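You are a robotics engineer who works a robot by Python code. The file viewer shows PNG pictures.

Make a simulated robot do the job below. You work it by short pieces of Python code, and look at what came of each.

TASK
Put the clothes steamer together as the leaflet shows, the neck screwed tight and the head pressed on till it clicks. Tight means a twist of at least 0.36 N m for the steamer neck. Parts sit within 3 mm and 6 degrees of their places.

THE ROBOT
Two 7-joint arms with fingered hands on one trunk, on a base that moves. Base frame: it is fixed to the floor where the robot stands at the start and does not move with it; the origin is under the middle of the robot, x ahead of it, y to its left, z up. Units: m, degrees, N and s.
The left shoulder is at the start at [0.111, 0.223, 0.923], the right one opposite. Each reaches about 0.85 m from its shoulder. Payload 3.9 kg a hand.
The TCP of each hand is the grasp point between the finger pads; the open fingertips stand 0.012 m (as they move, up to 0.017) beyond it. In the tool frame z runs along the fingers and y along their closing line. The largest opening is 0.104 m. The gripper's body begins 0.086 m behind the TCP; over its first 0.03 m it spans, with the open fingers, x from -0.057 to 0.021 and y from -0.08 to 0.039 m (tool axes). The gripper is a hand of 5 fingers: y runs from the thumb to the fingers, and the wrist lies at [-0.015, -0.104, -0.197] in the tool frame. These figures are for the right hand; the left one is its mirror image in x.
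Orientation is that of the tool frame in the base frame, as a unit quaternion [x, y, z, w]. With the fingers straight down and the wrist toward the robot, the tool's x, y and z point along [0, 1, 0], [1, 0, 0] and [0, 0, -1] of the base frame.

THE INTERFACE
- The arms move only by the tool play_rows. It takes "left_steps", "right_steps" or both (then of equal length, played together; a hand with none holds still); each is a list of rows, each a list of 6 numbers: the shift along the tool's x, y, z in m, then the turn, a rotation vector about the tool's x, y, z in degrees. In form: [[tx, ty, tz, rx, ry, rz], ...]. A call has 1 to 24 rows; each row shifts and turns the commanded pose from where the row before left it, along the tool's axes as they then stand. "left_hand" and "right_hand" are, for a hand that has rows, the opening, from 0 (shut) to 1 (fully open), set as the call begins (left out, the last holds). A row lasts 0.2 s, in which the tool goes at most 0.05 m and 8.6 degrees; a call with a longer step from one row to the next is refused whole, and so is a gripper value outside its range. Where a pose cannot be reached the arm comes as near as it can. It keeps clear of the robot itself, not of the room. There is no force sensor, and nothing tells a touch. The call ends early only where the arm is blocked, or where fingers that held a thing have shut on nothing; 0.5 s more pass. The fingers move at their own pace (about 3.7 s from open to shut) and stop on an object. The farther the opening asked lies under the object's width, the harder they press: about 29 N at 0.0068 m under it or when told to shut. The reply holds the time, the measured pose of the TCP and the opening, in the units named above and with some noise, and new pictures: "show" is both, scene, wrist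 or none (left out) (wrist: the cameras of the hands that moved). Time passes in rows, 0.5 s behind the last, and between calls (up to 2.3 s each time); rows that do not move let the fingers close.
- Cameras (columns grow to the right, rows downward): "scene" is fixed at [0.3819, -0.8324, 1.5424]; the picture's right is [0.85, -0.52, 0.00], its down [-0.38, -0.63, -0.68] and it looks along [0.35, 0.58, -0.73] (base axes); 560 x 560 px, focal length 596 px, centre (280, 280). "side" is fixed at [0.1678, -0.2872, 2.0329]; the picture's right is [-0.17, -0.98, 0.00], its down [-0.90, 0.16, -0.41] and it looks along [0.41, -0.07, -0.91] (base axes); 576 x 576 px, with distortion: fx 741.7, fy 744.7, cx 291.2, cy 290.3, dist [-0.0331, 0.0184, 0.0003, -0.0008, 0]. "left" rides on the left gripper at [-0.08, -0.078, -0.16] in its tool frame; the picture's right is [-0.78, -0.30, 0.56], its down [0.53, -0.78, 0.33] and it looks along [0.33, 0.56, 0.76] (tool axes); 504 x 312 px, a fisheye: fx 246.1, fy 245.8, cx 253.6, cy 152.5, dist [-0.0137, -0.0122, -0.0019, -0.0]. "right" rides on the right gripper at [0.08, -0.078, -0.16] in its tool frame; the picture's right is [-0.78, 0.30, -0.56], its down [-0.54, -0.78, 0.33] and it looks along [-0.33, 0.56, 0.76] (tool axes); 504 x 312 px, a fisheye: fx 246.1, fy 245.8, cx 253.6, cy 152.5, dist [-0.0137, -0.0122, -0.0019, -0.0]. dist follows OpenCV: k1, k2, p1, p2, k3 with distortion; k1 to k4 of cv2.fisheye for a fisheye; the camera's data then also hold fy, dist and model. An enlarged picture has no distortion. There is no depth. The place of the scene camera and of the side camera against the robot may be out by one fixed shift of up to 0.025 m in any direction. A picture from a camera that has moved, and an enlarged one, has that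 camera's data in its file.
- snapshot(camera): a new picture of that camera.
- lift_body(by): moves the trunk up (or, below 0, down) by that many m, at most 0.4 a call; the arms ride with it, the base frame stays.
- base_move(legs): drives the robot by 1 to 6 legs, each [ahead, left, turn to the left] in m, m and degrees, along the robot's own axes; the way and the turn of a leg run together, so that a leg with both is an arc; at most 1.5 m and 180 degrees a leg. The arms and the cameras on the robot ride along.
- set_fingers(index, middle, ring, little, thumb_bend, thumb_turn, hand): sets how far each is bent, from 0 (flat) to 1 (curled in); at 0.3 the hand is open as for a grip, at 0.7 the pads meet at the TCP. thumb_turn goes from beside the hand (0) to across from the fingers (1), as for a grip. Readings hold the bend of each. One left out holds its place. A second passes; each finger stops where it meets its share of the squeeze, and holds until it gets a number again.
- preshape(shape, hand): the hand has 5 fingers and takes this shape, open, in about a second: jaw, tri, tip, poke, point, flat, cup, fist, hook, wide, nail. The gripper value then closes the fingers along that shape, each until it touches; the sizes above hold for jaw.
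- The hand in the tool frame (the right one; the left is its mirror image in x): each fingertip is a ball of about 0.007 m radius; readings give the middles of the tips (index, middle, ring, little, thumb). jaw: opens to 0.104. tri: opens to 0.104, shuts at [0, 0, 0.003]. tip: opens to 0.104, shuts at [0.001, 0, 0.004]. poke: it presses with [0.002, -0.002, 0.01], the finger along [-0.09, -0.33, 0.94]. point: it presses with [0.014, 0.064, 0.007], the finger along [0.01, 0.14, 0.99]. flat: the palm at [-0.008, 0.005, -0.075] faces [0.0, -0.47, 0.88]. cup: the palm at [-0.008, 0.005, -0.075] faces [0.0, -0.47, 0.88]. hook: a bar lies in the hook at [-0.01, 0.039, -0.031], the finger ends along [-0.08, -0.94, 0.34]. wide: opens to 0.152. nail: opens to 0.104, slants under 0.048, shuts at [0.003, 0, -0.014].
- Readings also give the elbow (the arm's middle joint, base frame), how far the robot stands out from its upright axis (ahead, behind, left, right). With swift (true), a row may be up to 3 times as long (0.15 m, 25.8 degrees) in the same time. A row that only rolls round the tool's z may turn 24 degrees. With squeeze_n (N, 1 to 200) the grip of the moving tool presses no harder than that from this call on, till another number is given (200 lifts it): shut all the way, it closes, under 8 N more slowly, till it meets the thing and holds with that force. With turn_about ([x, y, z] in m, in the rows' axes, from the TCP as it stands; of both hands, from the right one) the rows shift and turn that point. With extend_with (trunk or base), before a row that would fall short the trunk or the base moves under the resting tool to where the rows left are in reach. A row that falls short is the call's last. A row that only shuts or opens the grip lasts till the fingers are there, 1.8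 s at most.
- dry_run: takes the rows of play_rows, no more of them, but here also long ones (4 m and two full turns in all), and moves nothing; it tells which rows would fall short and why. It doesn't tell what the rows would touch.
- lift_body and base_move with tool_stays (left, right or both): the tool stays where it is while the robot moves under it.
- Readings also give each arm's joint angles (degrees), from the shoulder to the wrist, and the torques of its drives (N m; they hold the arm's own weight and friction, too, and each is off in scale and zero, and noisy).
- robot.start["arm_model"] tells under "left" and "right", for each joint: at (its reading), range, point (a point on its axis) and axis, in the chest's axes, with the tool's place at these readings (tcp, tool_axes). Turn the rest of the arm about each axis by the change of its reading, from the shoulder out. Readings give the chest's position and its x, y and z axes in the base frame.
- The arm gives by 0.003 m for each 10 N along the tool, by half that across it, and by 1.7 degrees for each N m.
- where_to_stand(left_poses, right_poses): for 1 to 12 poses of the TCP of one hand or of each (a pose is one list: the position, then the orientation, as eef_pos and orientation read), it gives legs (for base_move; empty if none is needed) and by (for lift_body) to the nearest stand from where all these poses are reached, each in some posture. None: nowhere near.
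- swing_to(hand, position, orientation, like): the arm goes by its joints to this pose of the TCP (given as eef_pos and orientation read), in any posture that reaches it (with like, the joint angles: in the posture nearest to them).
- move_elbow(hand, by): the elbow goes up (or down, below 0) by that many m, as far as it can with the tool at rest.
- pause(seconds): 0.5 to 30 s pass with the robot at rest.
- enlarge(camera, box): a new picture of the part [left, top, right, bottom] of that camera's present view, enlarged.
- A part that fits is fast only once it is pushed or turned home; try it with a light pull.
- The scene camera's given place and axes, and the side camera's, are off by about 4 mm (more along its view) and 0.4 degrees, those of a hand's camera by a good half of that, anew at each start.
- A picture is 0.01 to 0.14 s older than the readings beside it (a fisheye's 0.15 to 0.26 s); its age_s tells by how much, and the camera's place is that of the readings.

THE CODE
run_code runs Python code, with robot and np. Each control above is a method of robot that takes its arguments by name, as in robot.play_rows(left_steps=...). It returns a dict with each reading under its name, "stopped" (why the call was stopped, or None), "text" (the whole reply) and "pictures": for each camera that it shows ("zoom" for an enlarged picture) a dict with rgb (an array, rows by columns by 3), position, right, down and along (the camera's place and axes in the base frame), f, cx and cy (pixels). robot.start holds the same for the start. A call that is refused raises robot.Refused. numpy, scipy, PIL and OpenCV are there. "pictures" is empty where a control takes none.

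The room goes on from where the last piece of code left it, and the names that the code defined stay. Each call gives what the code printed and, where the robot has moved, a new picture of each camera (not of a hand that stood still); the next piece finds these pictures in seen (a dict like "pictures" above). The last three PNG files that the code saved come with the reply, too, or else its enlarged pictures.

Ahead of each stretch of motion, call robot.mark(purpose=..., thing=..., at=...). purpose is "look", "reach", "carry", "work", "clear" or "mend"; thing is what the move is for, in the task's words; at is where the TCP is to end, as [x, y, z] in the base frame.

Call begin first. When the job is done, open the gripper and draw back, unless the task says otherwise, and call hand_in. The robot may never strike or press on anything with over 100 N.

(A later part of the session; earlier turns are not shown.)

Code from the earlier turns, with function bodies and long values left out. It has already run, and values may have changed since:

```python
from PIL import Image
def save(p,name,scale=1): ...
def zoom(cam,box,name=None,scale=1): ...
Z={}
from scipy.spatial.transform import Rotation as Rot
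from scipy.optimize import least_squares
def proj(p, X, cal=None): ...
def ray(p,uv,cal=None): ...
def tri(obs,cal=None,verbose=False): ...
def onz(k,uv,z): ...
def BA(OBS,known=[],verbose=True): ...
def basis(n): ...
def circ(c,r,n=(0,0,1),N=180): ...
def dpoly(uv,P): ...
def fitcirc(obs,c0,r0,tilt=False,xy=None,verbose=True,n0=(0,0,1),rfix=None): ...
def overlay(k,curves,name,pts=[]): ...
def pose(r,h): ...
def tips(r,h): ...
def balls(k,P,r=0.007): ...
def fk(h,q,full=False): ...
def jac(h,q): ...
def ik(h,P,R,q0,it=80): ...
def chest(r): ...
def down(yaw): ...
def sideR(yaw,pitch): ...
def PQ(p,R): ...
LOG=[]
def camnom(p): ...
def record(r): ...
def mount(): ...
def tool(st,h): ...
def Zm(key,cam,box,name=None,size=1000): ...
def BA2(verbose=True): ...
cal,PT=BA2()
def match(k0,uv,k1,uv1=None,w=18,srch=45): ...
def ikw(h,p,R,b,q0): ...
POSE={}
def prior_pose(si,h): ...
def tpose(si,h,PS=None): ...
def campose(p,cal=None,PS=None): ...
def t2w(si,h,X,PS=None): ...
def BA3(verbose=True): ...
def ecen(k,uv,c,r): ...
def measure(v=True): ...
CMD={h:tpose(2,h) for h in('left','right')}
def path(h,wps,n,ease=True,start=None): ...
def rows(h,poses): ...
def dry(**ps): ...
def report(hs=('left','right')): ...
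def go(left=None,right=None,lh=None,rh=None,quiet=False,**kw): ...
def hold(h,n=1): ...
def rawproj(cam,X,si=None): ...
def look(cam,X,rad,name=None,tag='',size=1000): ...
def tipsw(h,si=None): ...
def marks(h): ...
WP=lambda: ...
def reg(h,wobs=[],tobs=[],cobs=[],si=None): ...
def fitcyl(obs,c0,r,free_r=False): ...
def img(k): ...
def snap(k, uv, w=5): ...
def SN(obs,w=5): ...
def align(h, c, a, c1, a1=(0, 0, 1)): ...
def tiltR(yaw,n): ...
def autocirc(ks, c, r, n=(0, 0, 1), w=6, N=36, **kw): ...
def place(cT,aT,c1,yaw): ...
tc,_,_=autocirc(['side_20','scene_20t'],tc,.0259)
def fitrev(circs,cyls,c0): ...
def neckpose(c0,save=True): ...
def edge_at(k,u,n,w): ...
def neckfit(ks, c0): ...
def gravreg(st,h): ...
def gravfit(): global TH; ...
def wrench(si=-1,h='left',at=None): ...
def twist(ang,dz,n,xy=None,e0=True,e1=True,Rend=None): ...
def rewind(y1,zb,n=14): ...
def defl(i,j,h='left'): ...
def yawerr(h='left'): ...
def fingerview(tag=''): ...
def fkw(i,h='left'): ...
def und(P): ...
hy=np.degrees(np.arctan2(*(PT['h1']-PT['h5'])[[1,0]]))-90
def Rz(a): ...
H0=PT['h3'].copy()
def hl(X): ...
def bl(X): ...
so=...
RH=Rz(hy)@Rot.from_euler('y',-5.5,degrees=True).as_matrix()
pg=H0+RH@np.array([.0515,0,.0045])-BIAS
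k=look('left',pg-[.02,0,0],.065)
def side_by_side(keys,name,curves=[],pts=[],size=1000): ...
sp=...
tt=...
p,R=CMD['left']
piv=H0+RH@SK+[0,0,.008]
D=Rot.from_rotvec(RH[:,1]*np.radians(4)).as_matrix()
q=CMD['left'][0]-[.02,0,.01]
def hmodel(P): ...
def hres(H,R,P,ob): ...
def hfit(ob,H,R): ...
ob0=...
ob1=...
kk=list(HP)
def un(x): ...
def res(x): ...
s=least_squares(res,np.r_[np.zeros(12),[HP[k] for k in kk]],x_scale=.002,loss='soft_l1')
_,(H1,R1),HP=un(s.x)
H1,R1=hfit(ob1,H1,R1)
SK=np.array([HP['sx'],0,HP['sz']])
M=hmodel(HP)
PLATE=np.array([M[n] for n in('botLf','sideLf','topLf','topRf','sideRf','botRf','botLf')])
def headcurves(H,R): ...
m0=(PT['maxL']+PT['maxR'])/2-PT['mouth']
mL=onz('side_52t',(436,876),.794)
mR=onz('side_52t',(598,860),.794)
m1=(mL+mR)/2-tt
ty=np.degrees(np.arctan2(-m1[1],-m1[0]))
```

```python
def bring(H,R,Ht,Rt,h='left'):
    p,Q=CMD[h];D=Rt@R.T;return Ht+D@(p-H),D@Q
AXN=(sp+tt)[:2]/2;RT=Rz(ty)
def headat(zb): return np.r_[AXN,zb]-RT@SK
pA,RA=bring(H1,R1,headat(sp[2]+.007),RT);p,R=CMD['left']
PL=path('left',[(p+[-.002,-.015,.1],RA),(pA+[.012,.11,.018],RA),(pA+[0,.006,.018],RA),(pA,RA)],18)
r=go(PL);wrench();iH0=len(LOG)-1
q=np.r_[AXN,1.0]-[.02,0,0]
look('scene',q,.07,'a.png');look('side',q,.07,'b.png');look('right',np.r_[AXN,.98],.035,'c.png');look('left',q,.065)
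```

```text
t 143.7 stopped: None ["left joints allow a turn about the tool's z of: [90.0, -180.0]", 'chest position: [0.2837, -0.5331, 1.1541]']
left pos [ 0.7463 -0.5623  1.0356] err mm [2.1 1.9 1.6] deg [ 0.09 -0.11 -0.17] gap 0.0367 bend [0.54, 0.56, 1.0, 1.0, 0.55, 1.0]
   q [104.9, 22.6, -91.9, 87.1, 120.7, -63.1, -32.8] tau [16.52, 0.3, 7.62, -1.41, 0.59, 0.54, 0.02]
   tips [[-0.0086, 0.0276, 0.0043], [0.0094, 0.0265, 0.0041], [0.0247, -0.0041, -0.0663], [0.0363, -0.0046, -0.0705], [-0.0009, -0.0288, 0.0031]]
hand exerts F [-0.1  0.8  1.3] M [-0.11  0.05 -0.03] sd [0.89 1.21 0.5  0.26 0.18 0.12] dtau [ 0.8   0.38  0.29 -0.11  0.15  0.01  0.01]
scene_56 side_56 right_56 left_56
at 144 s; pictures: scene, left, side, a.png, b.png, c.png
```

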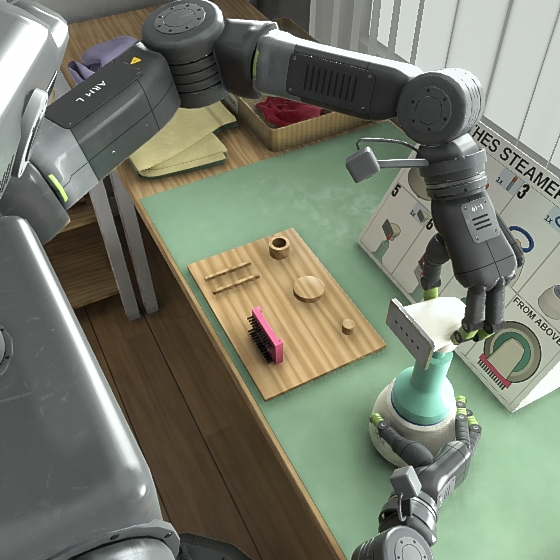

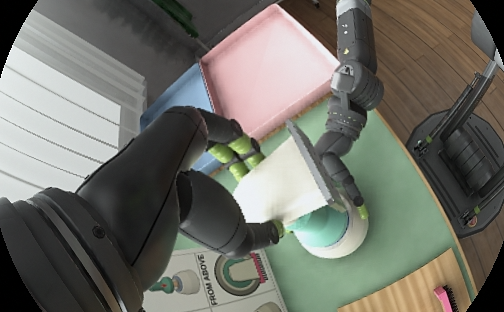

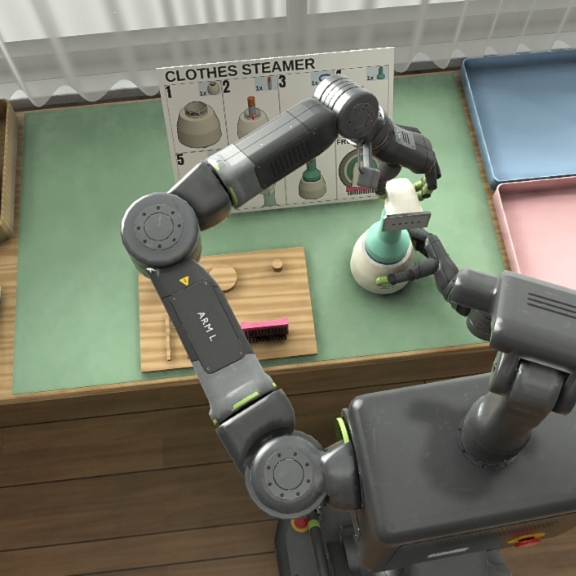

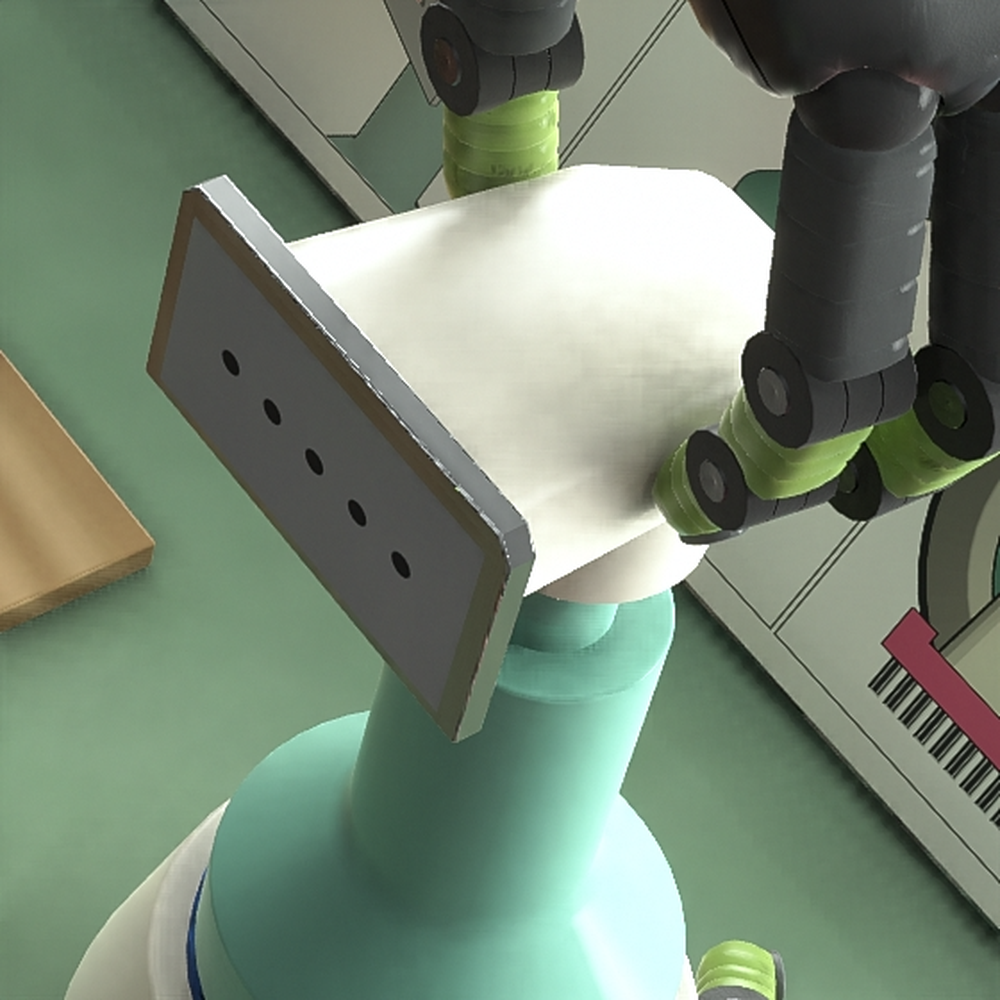

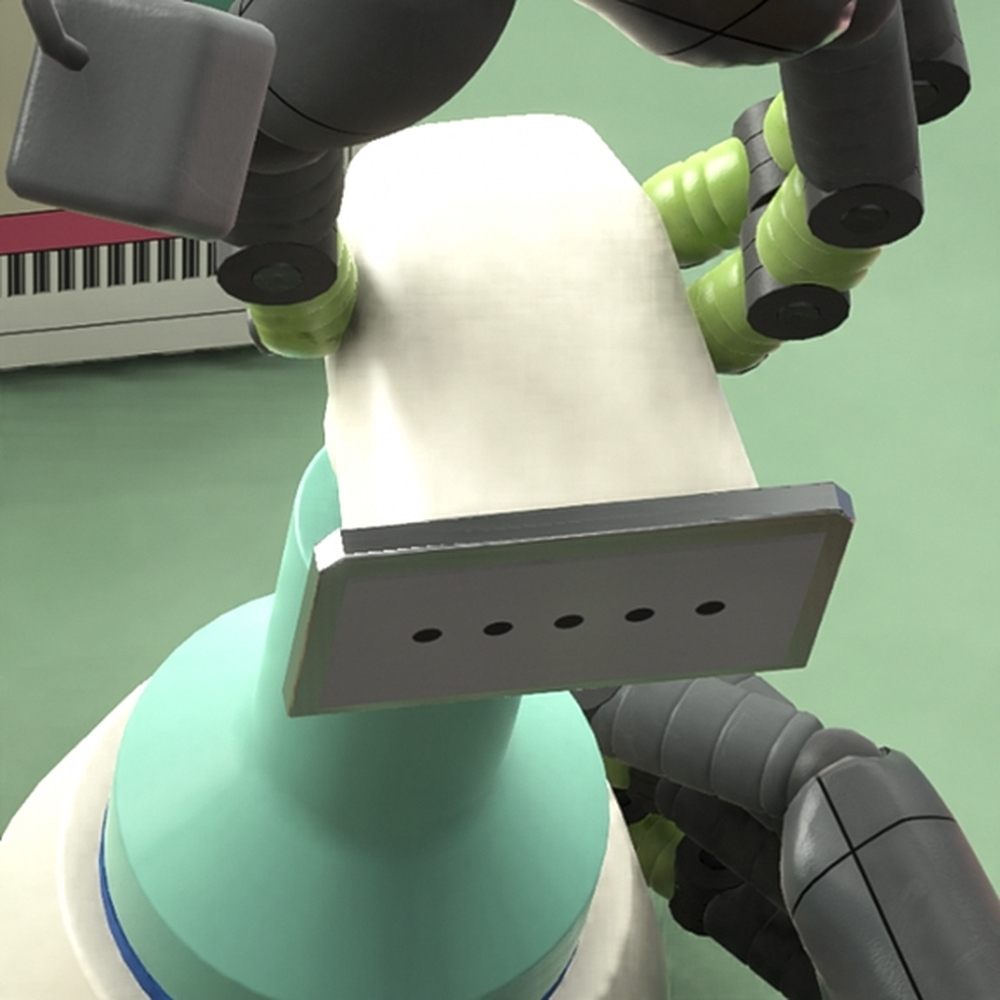

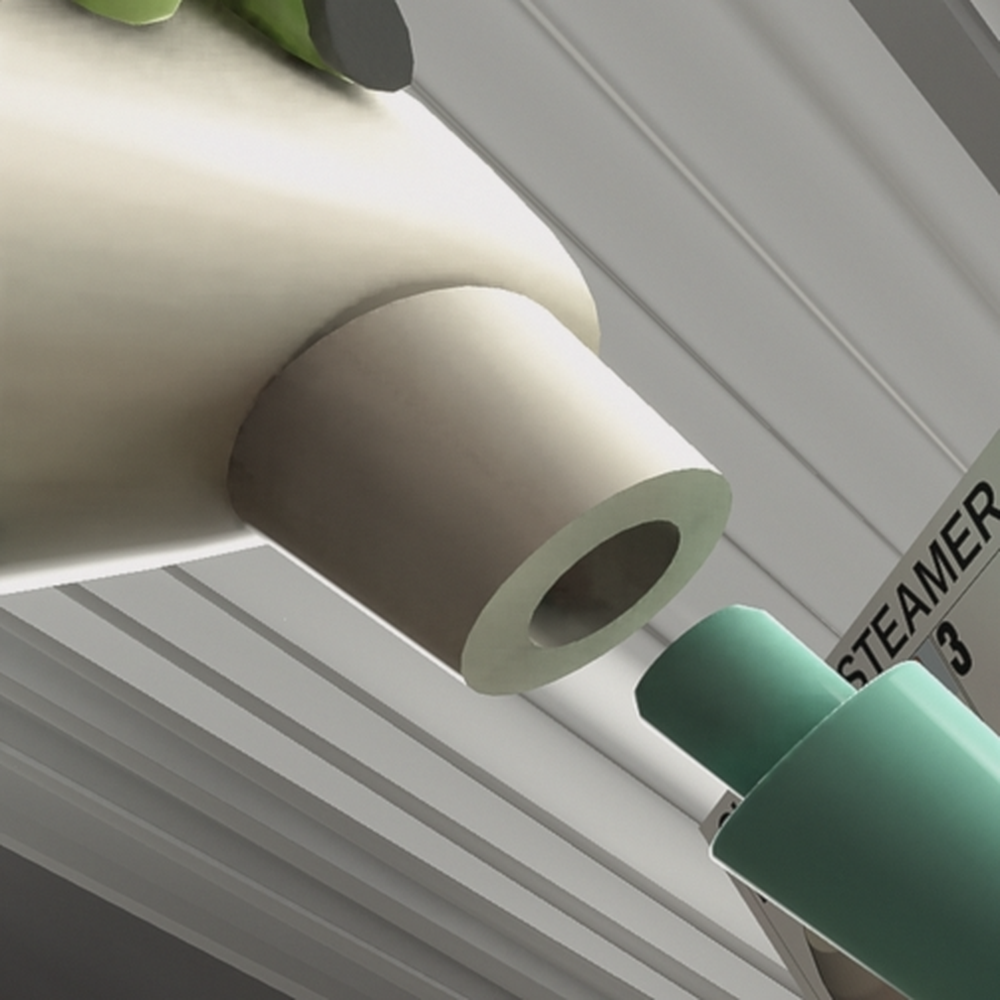

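```python
reg('right',cobs=[('right_56',SN({'right_56':[(710,850),(745,797),(800,741),(858,691),(905,661)]},3)['right_56'],circ(tt,.0198)),('right_56',SN({'right_56':[(635,692),(660,657),(700,622),(735,604)]},3)['right_56'],circ(sp,.0094))])
ob=dict(pts={'scene_56':dict(h1=(230.5,362.5),h2=(271.5,411.5),h3=(314,461.5),h4=(357.5,512.5),h5=(401.5,564.5),botRf=(455,743),botRb=(481,734),botLf=(146,369),topLf=(198,185),topLb=(225,175),topRf=(503,534),topRb=(528,522)),
 'side_56':dict(h1=(427,635),h2=(498,628),h3=(568.5,621.5),h4=(639.5,614.5),h5=(710.5,607.5),botLf=(288,717),botRf=(806,666),topLf=(343,555),topLb=(340,529),topRb=(834,482),topRf=(840,508))},
 circ=SN({'scene_56':[(595,603),(550,597),(660,592),(695,568)]},3))
Ha,Ra=hfit(ob,headat(.986),RT)
ob['circ'].update(SN({'right_56':[(463,668),(497,695),(732,497),(697,468),(560,536),(620,643),(690,578)]},3));ob['cyl']=SN({'right_56':[(620,373),(690,445),(300,563),(430,654)]},3)
Hb,Rb=hfit(ob,Ha,Ra);print(AXN)
fitcirc(SN({'right_56':[(528,632),(548,647),(681,535),(660,520),(585,555),(622,615)]},3),Hb+Rb@SK,.0115,xy=(Hb+Rb@SK)[:2])
overlay('right_56',headcurves(Hb,Rb)+[circ(tt,.0198),circ(sp,.0094),circ(sp-[0,0,.003],.011)],'a.png');overlay('scene_56',headcurves(Hb,Rb)+[circ(tt,.0198)],'b.png')
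```

```text
right reg [ 0.7469 -0.5653  0.8227] vs cmd mm [ 0.  -3.6  2.9] deg [ 0.34 -0.4  -0.54] res [-0.3 -1.8 -1.9 -1.   0.   0.9  1.6  1.7  0.3]
head [ 0.6922 -0.559   1.0297] rpy [ 0.14  0.32 -3.43] socket [ 0.7474 -0.5622  0.9881] rms 0.7
head [ 0.6921 -0.559   1.0298] rpy [ 0.08  0.27 -3.47] socket [ 0.7473 -0.5623  0.9883] rms 1.3
[ 0.7486 -0.5609]
c [ 0.7473 -0.5623  0.9883] r 0.0114 n [0. 0. 1.] rms 1.2
at 144 s; pictures: a.png, b.png
```

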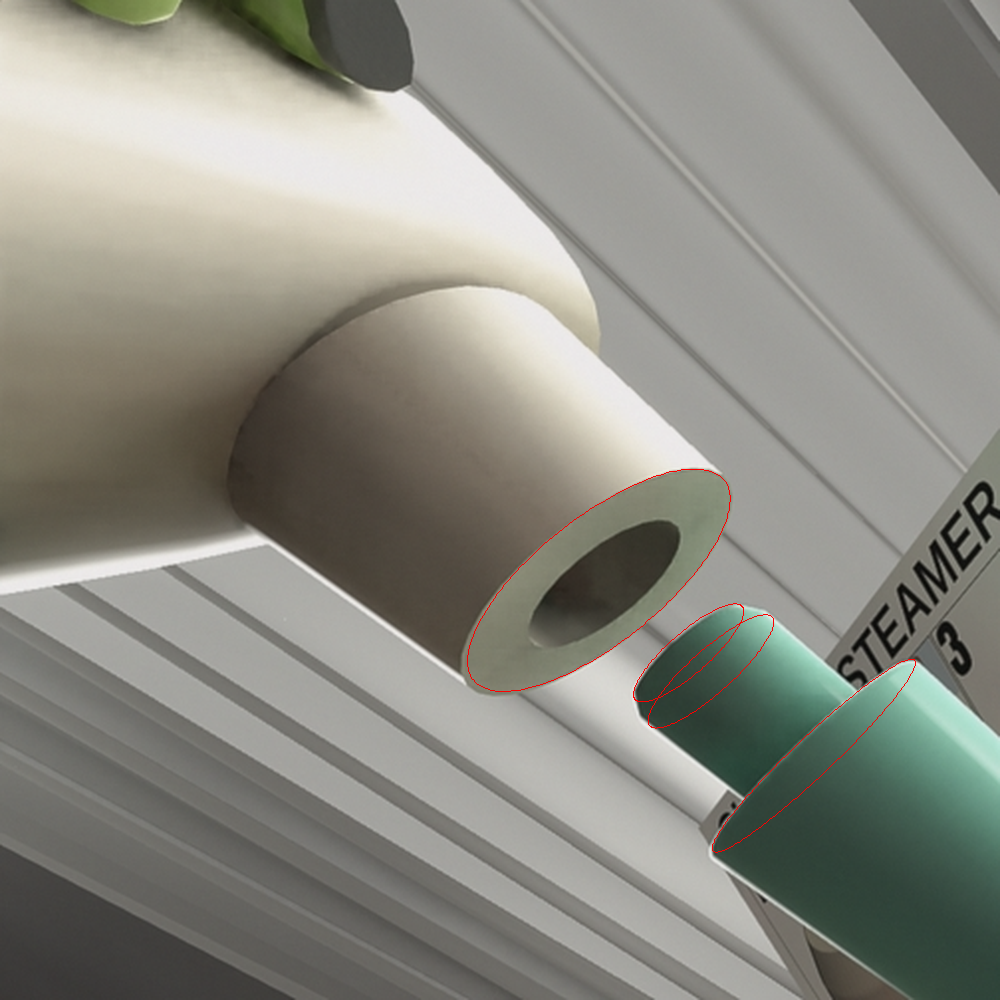

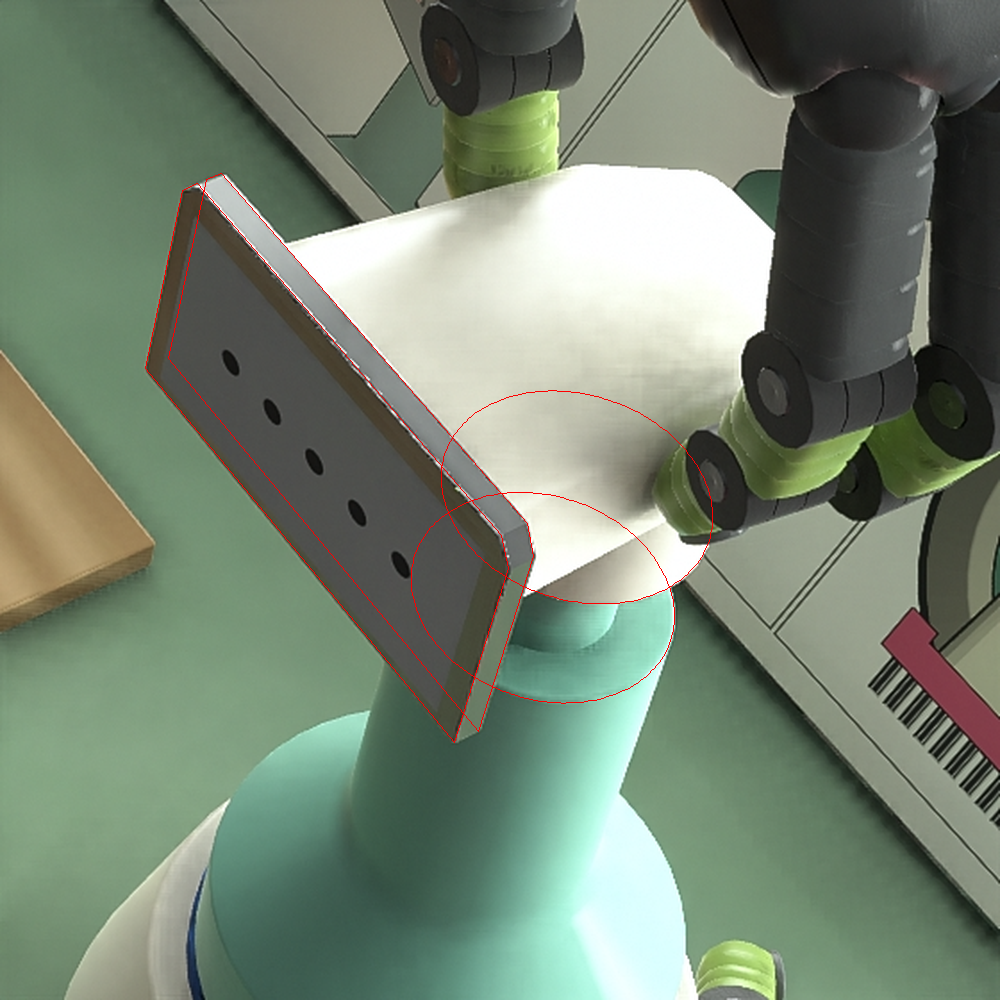

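```python
z0=(Hb+Rb@SK)[2];pA,RA=bring(Hb,Rb,headat(z0),RT)
r=go(path('left',[(pA-[0,0,.007],RA),(pA-[0,0,z0-.961],RA)],9));wrench()
def headlook():
    q=np.r_[AXN,.985]-[.02,0,0];POSE[(len(LOG)-1,'right')]=POSE[(56,'right')]
    cv=headcurves(headat(.961),RT)
    k1=look('scene',q,.07);overlay(k1,cv,'a.png');k2=look('side',q,.07);overlay(k2,cv,'b.png');k3=look('right',np.r_[AXN,.972],.035,'c.png');return k1,k2,k3
headlook()
```

```text
t 145.8 stopped: None ["left joints allow a turn about the tool's z of: [110.0, -210.0]", 'chest position: [0.2809, -0.532, 1.1553]']
left pos [ 0.7465 -0.5617  1.0134] err mm [1.3 1.  6.7] deg [-0.15 -0.09  0.13] gap 0.0366 bend [0.54, 0.56, 1.0, 1.0, 0.55, 1.0]
   q [103.1, 23.0, -93.7, 87.9, 119.9, -60.6, -34.4] tau [11.89, -0.8, 4.3, -1.06, -0.28, 0.21, -0.06]
   tips [[-0.0086, 0.0276, 0.0043], [0.0094, 0.0265, 0.0041], [0.0247, -0.0041, -0.0663], [0.0363, -0.0046, -0.0705], [-0.0009, -0.0288, 0.0031]]
hand exerts F [ 1.6 -1.5 -8.6] M [0.12 0.07 0.01] sd [0.89 1.21 0.49 0.25 0.18 0.13] dtau [-3.91 -0.68 -3.07  0.1  -0.73 -0.32 -0.07]
scene_57 side_57 right_57
at 146 s; pictures: scene, left, side, a.png, b.png, c.png
```

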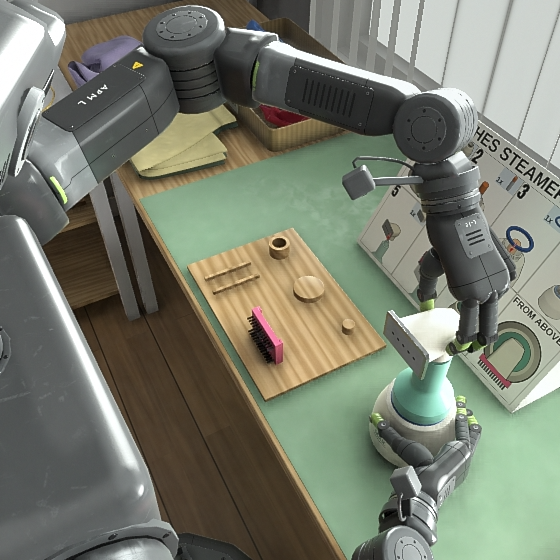

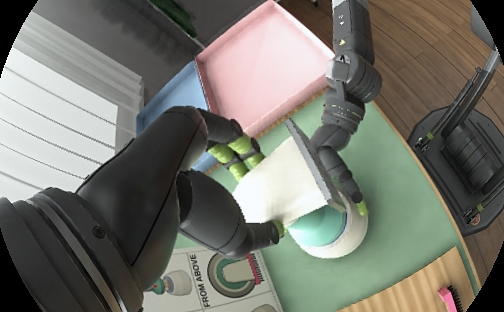

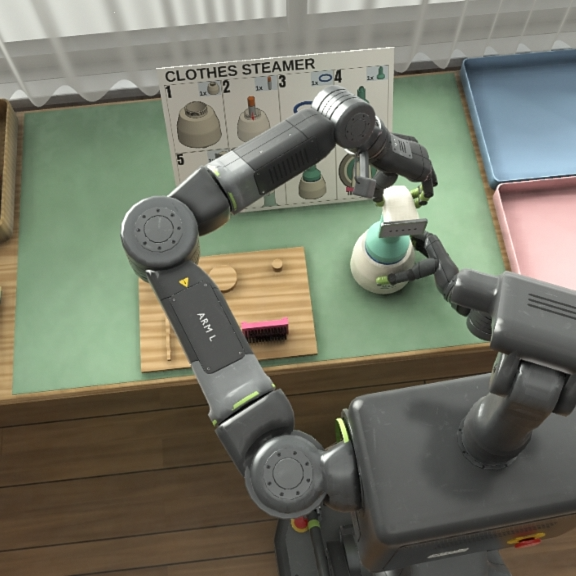

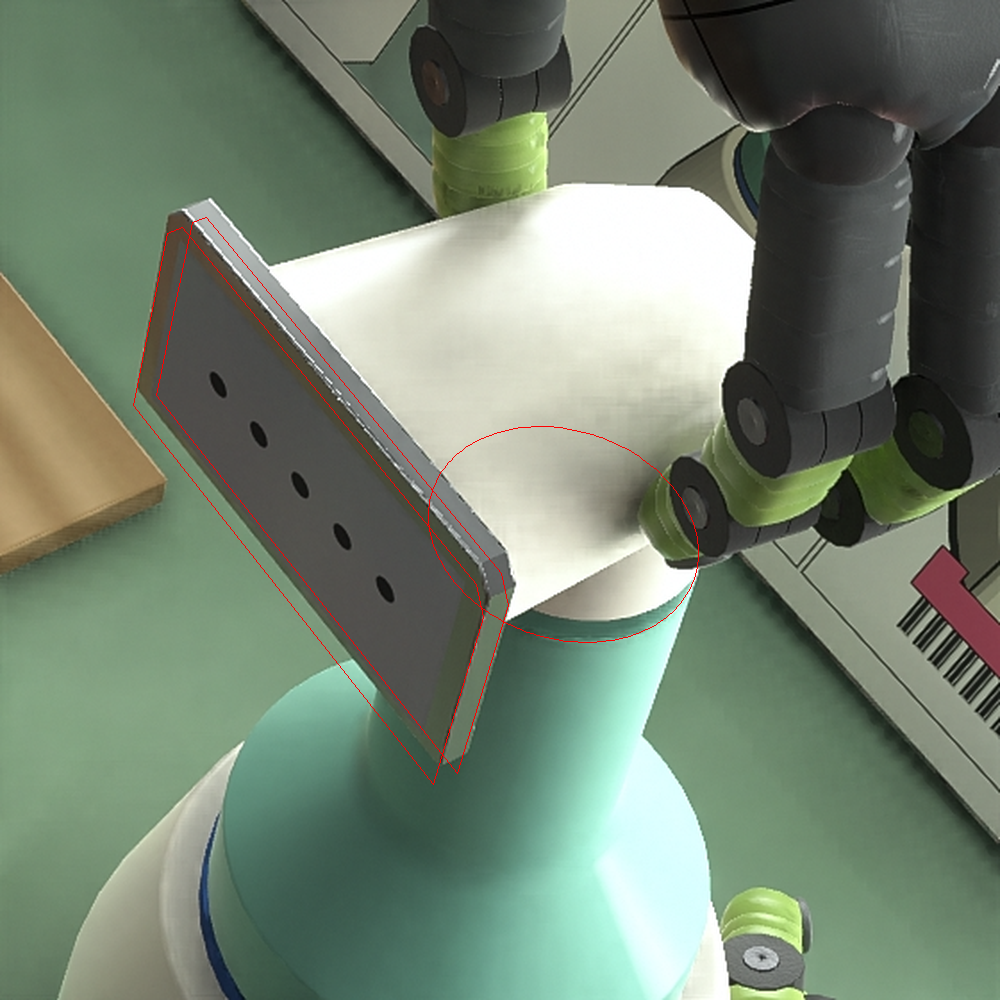

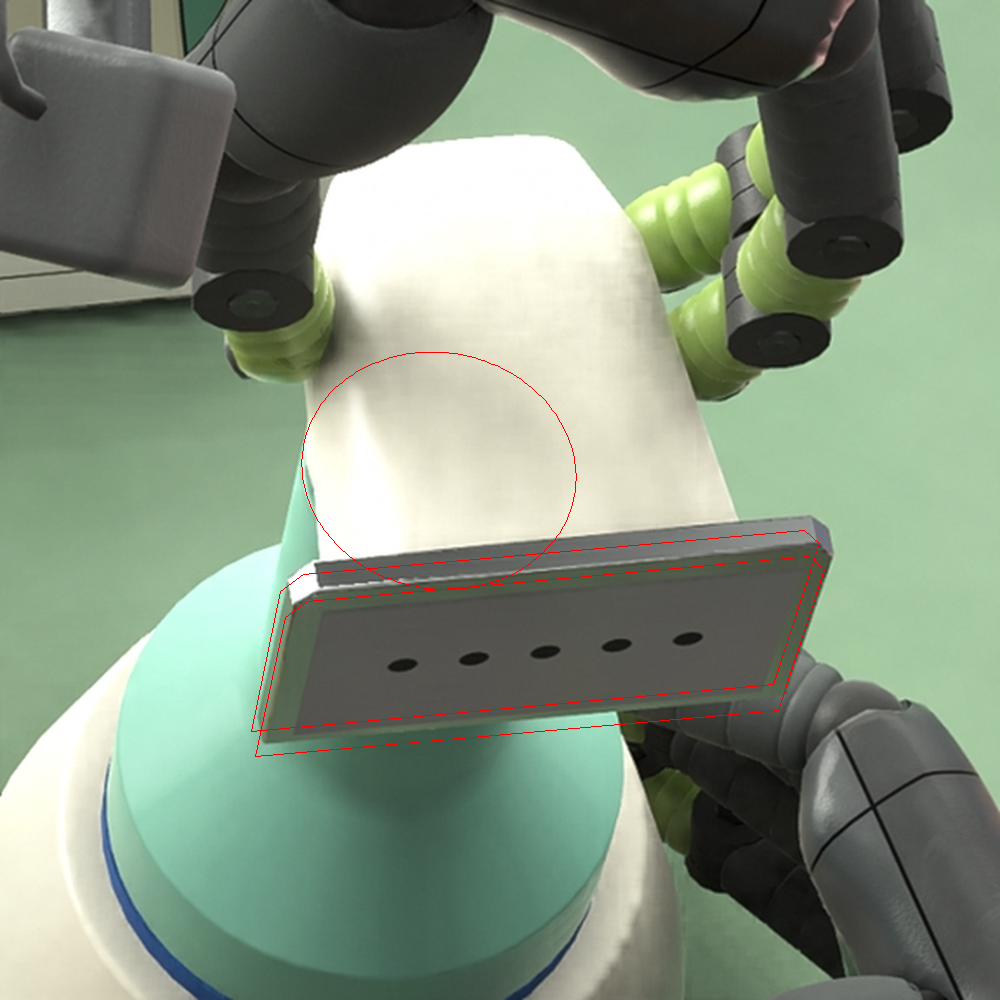

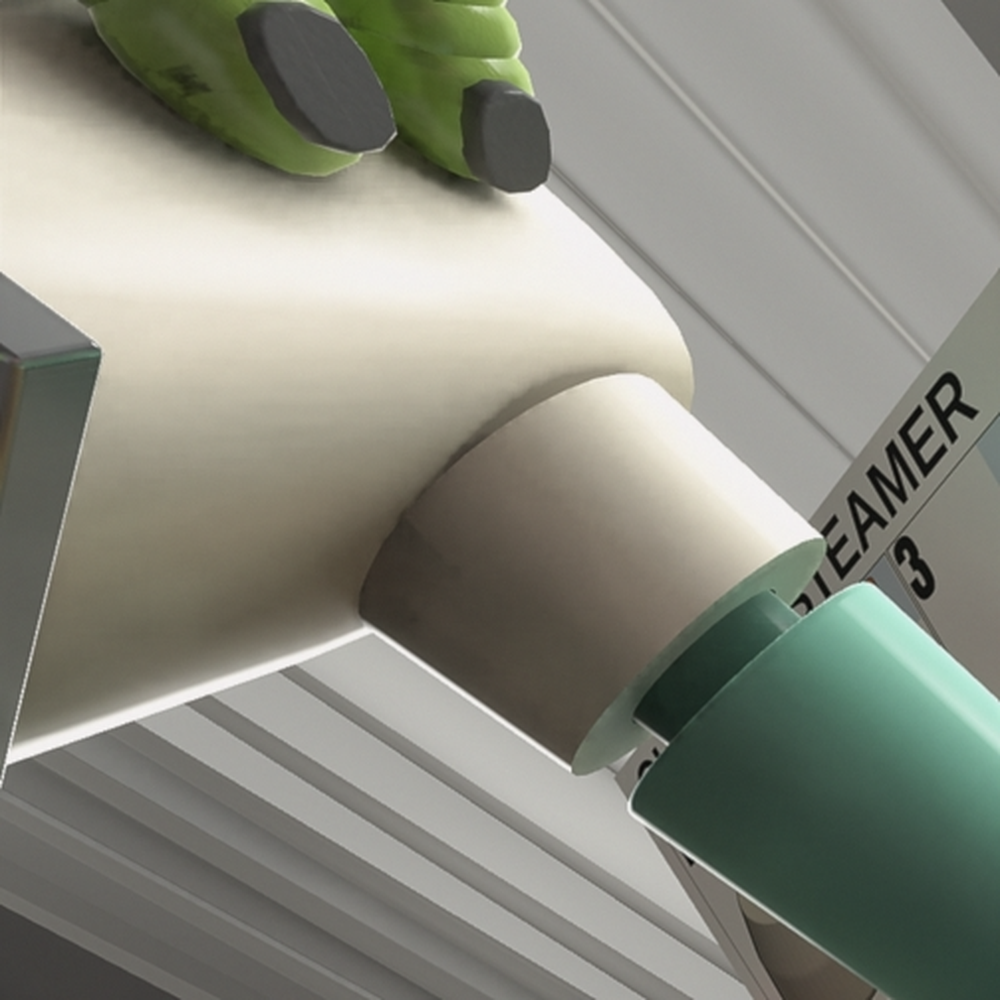

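```python
p,R=CMD['left']
robot.mark(purpose='work',thing='steamer head, pressing it on till it clicks',at=[float(p[0]),float(p[1]),1.008])
r=go(path('left',[(p+[-.0003,.0002,-.006],R)],4));wrench();headlook()
```

```text
t 146.8 stopped: None ["left joints allow a turn about the tool's z of: [120.0, -210.0]", 'chest position: [0.2804, -0.5318, 1.1553]']
left pos [ 0.7465 -0.5617  1.0111] err mm [ 1.6  0.8 10.4] deg [-0.13 -0.25  0.16] gap 0.0367 bend [0.54, 0.56, 1.0, 1.0, 0.55, 1.0]
   q [102.9, 23.1, -93.7, 88.1, 119.5, -60.3, -34.3] tau [9.3, -1.28, 2.41, -0.22, -0.7, 0.06, -0.04]
   tips [[-0.0086, 0.0276, 0.0043], [0.0094, 0.0265, 0.0041], [0.0247, -0.0041, -0.0663], [0.0363, -0.0046, -0.0705], [-0.0009, -0.0288, 0.0031]]
hand exerts F [ -0.4  -2.4 -14.6] M [ 0.09 -0.44  0.37] sd [0.89 1.21 0.49 0.25 0.18 0.12] dtau [-6.5  -1.15 -4.97  0.92 -1.14 -0.47 -0.05]
scene_58 side_58 right_58
at 147 s; pictures: scene, side, a.png, b.png, c.png
```

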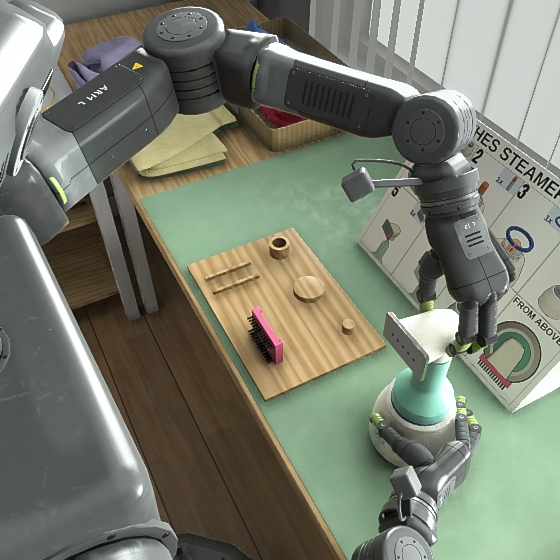

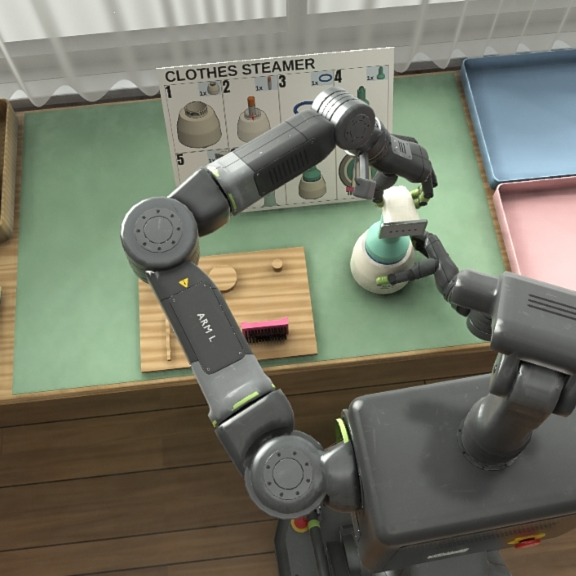

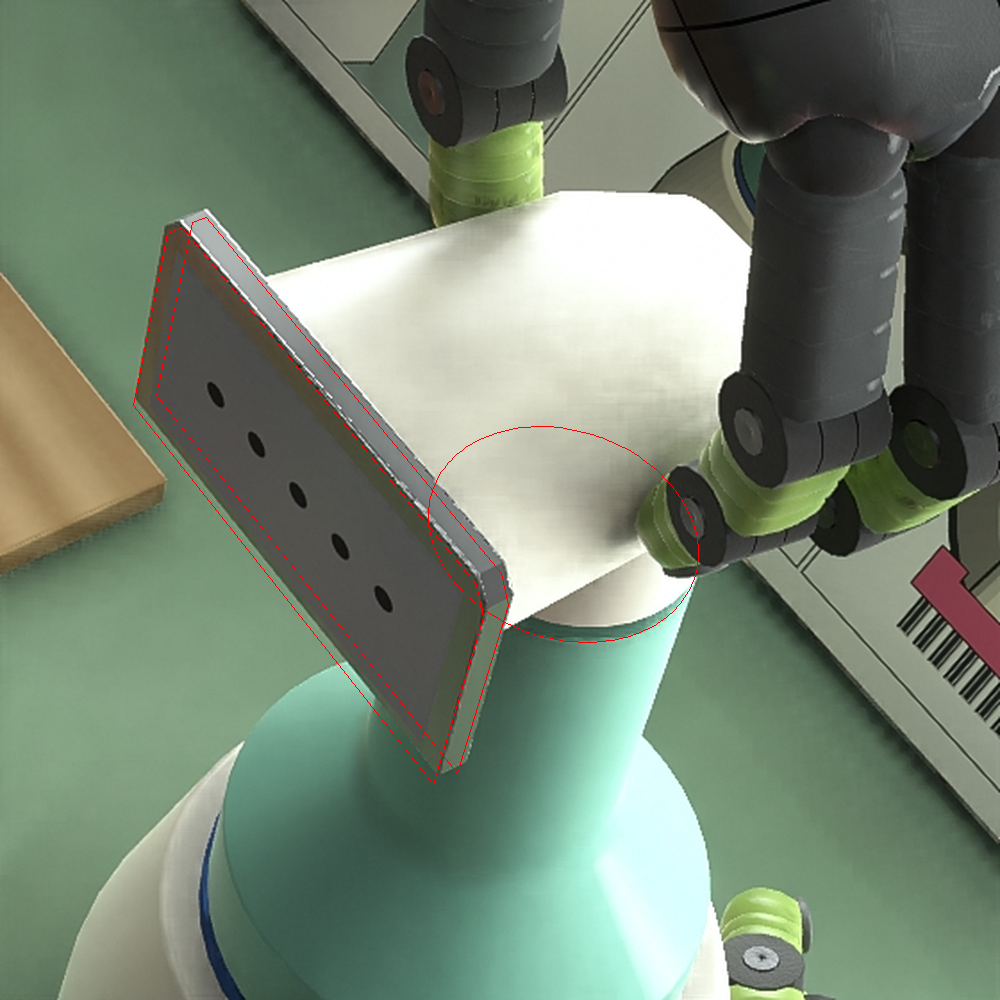

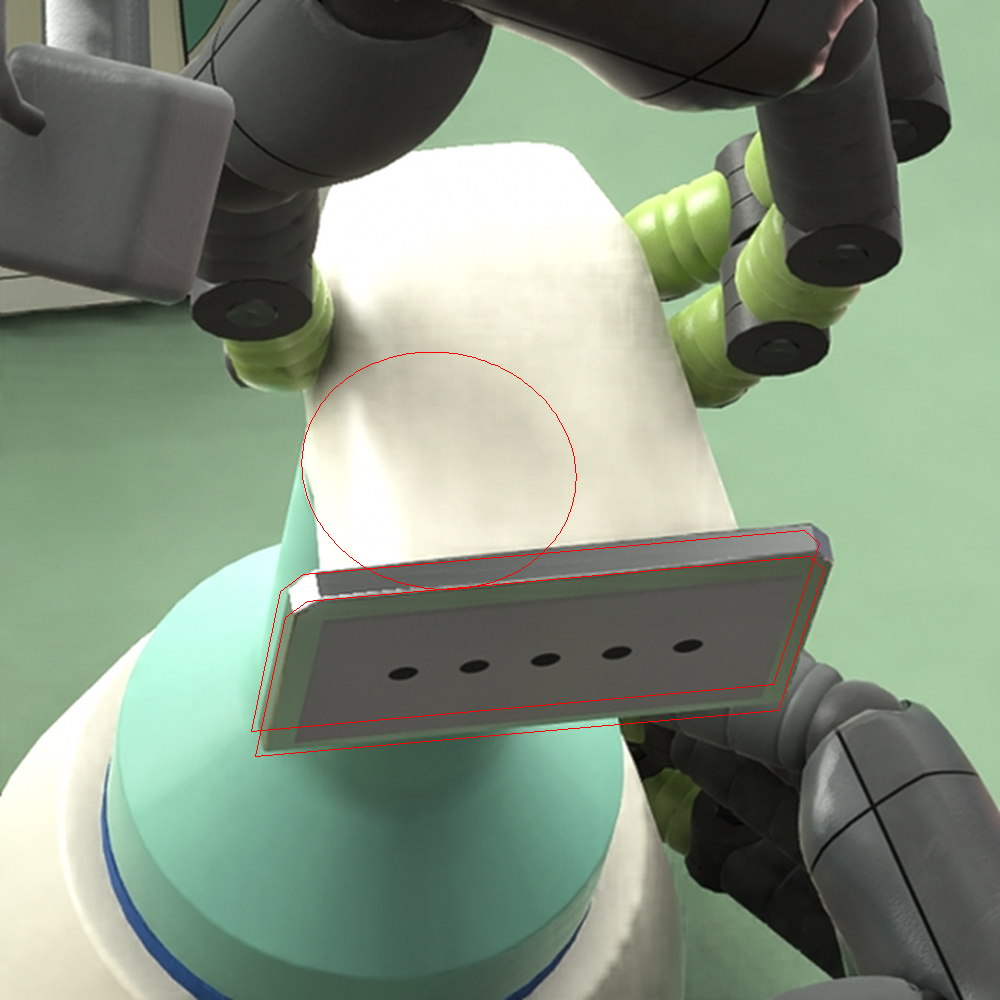

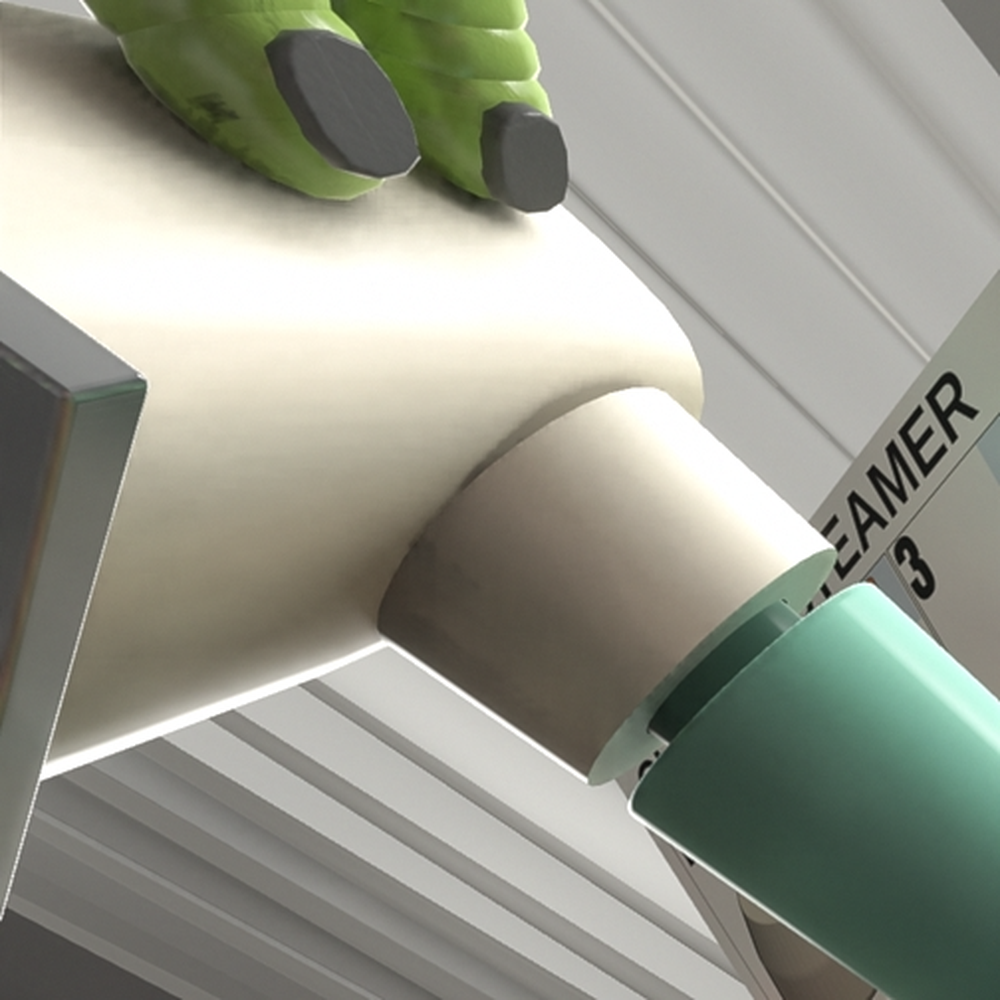

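```python
p,R=CMD['left']
r=go(path('left',[(p+[0,.0004,-.008],R)],4));wrench();headlook()
```

```text
t 147.9 stopped: None ["left joints allow a turn about the tool's z of: [120.0, -210.0]", 'chest position: [0.2804, -0.5318, 1.155]']
left pos [ 0.7464 -0.5619  1.0068] err mm [ 1.5  0.2 14.1] deg [-0.28 -0.44  0.19] gap 0.0371 bend [0.54, 0.56, 1.0, 1.0, 0.55, 1.0]
   q [102.3, 23.2, -93.7, 88.2, 119.0, -59.8, -34.4] tau [5.87, -1.74, -0.23, 0.37, -1.14, -0.5, -0.11]
   tips [[-0.0086, 0.0276, 0.0043], [0.0094, 0.0265, 0.0041], [0.0247, -0.0041, -0.0663], [0.0363, -0.0046, -0.0705], [-0.0001, -0.0302, 0.0033]]
hand exerts F [ -0.8  -2.8 -21.7] M [ 0.14 -0.48  0.37] sd [0.89 1.21 0.49 0.25 0.18 0.12] dtau [-9.95 -1.6  -7.62  1.46 -1.58 -1.03 -0.12]
scene_59 side_59 right_59
at 148 s; pictures: scene, left, side, a.png, b.png, c.png
```

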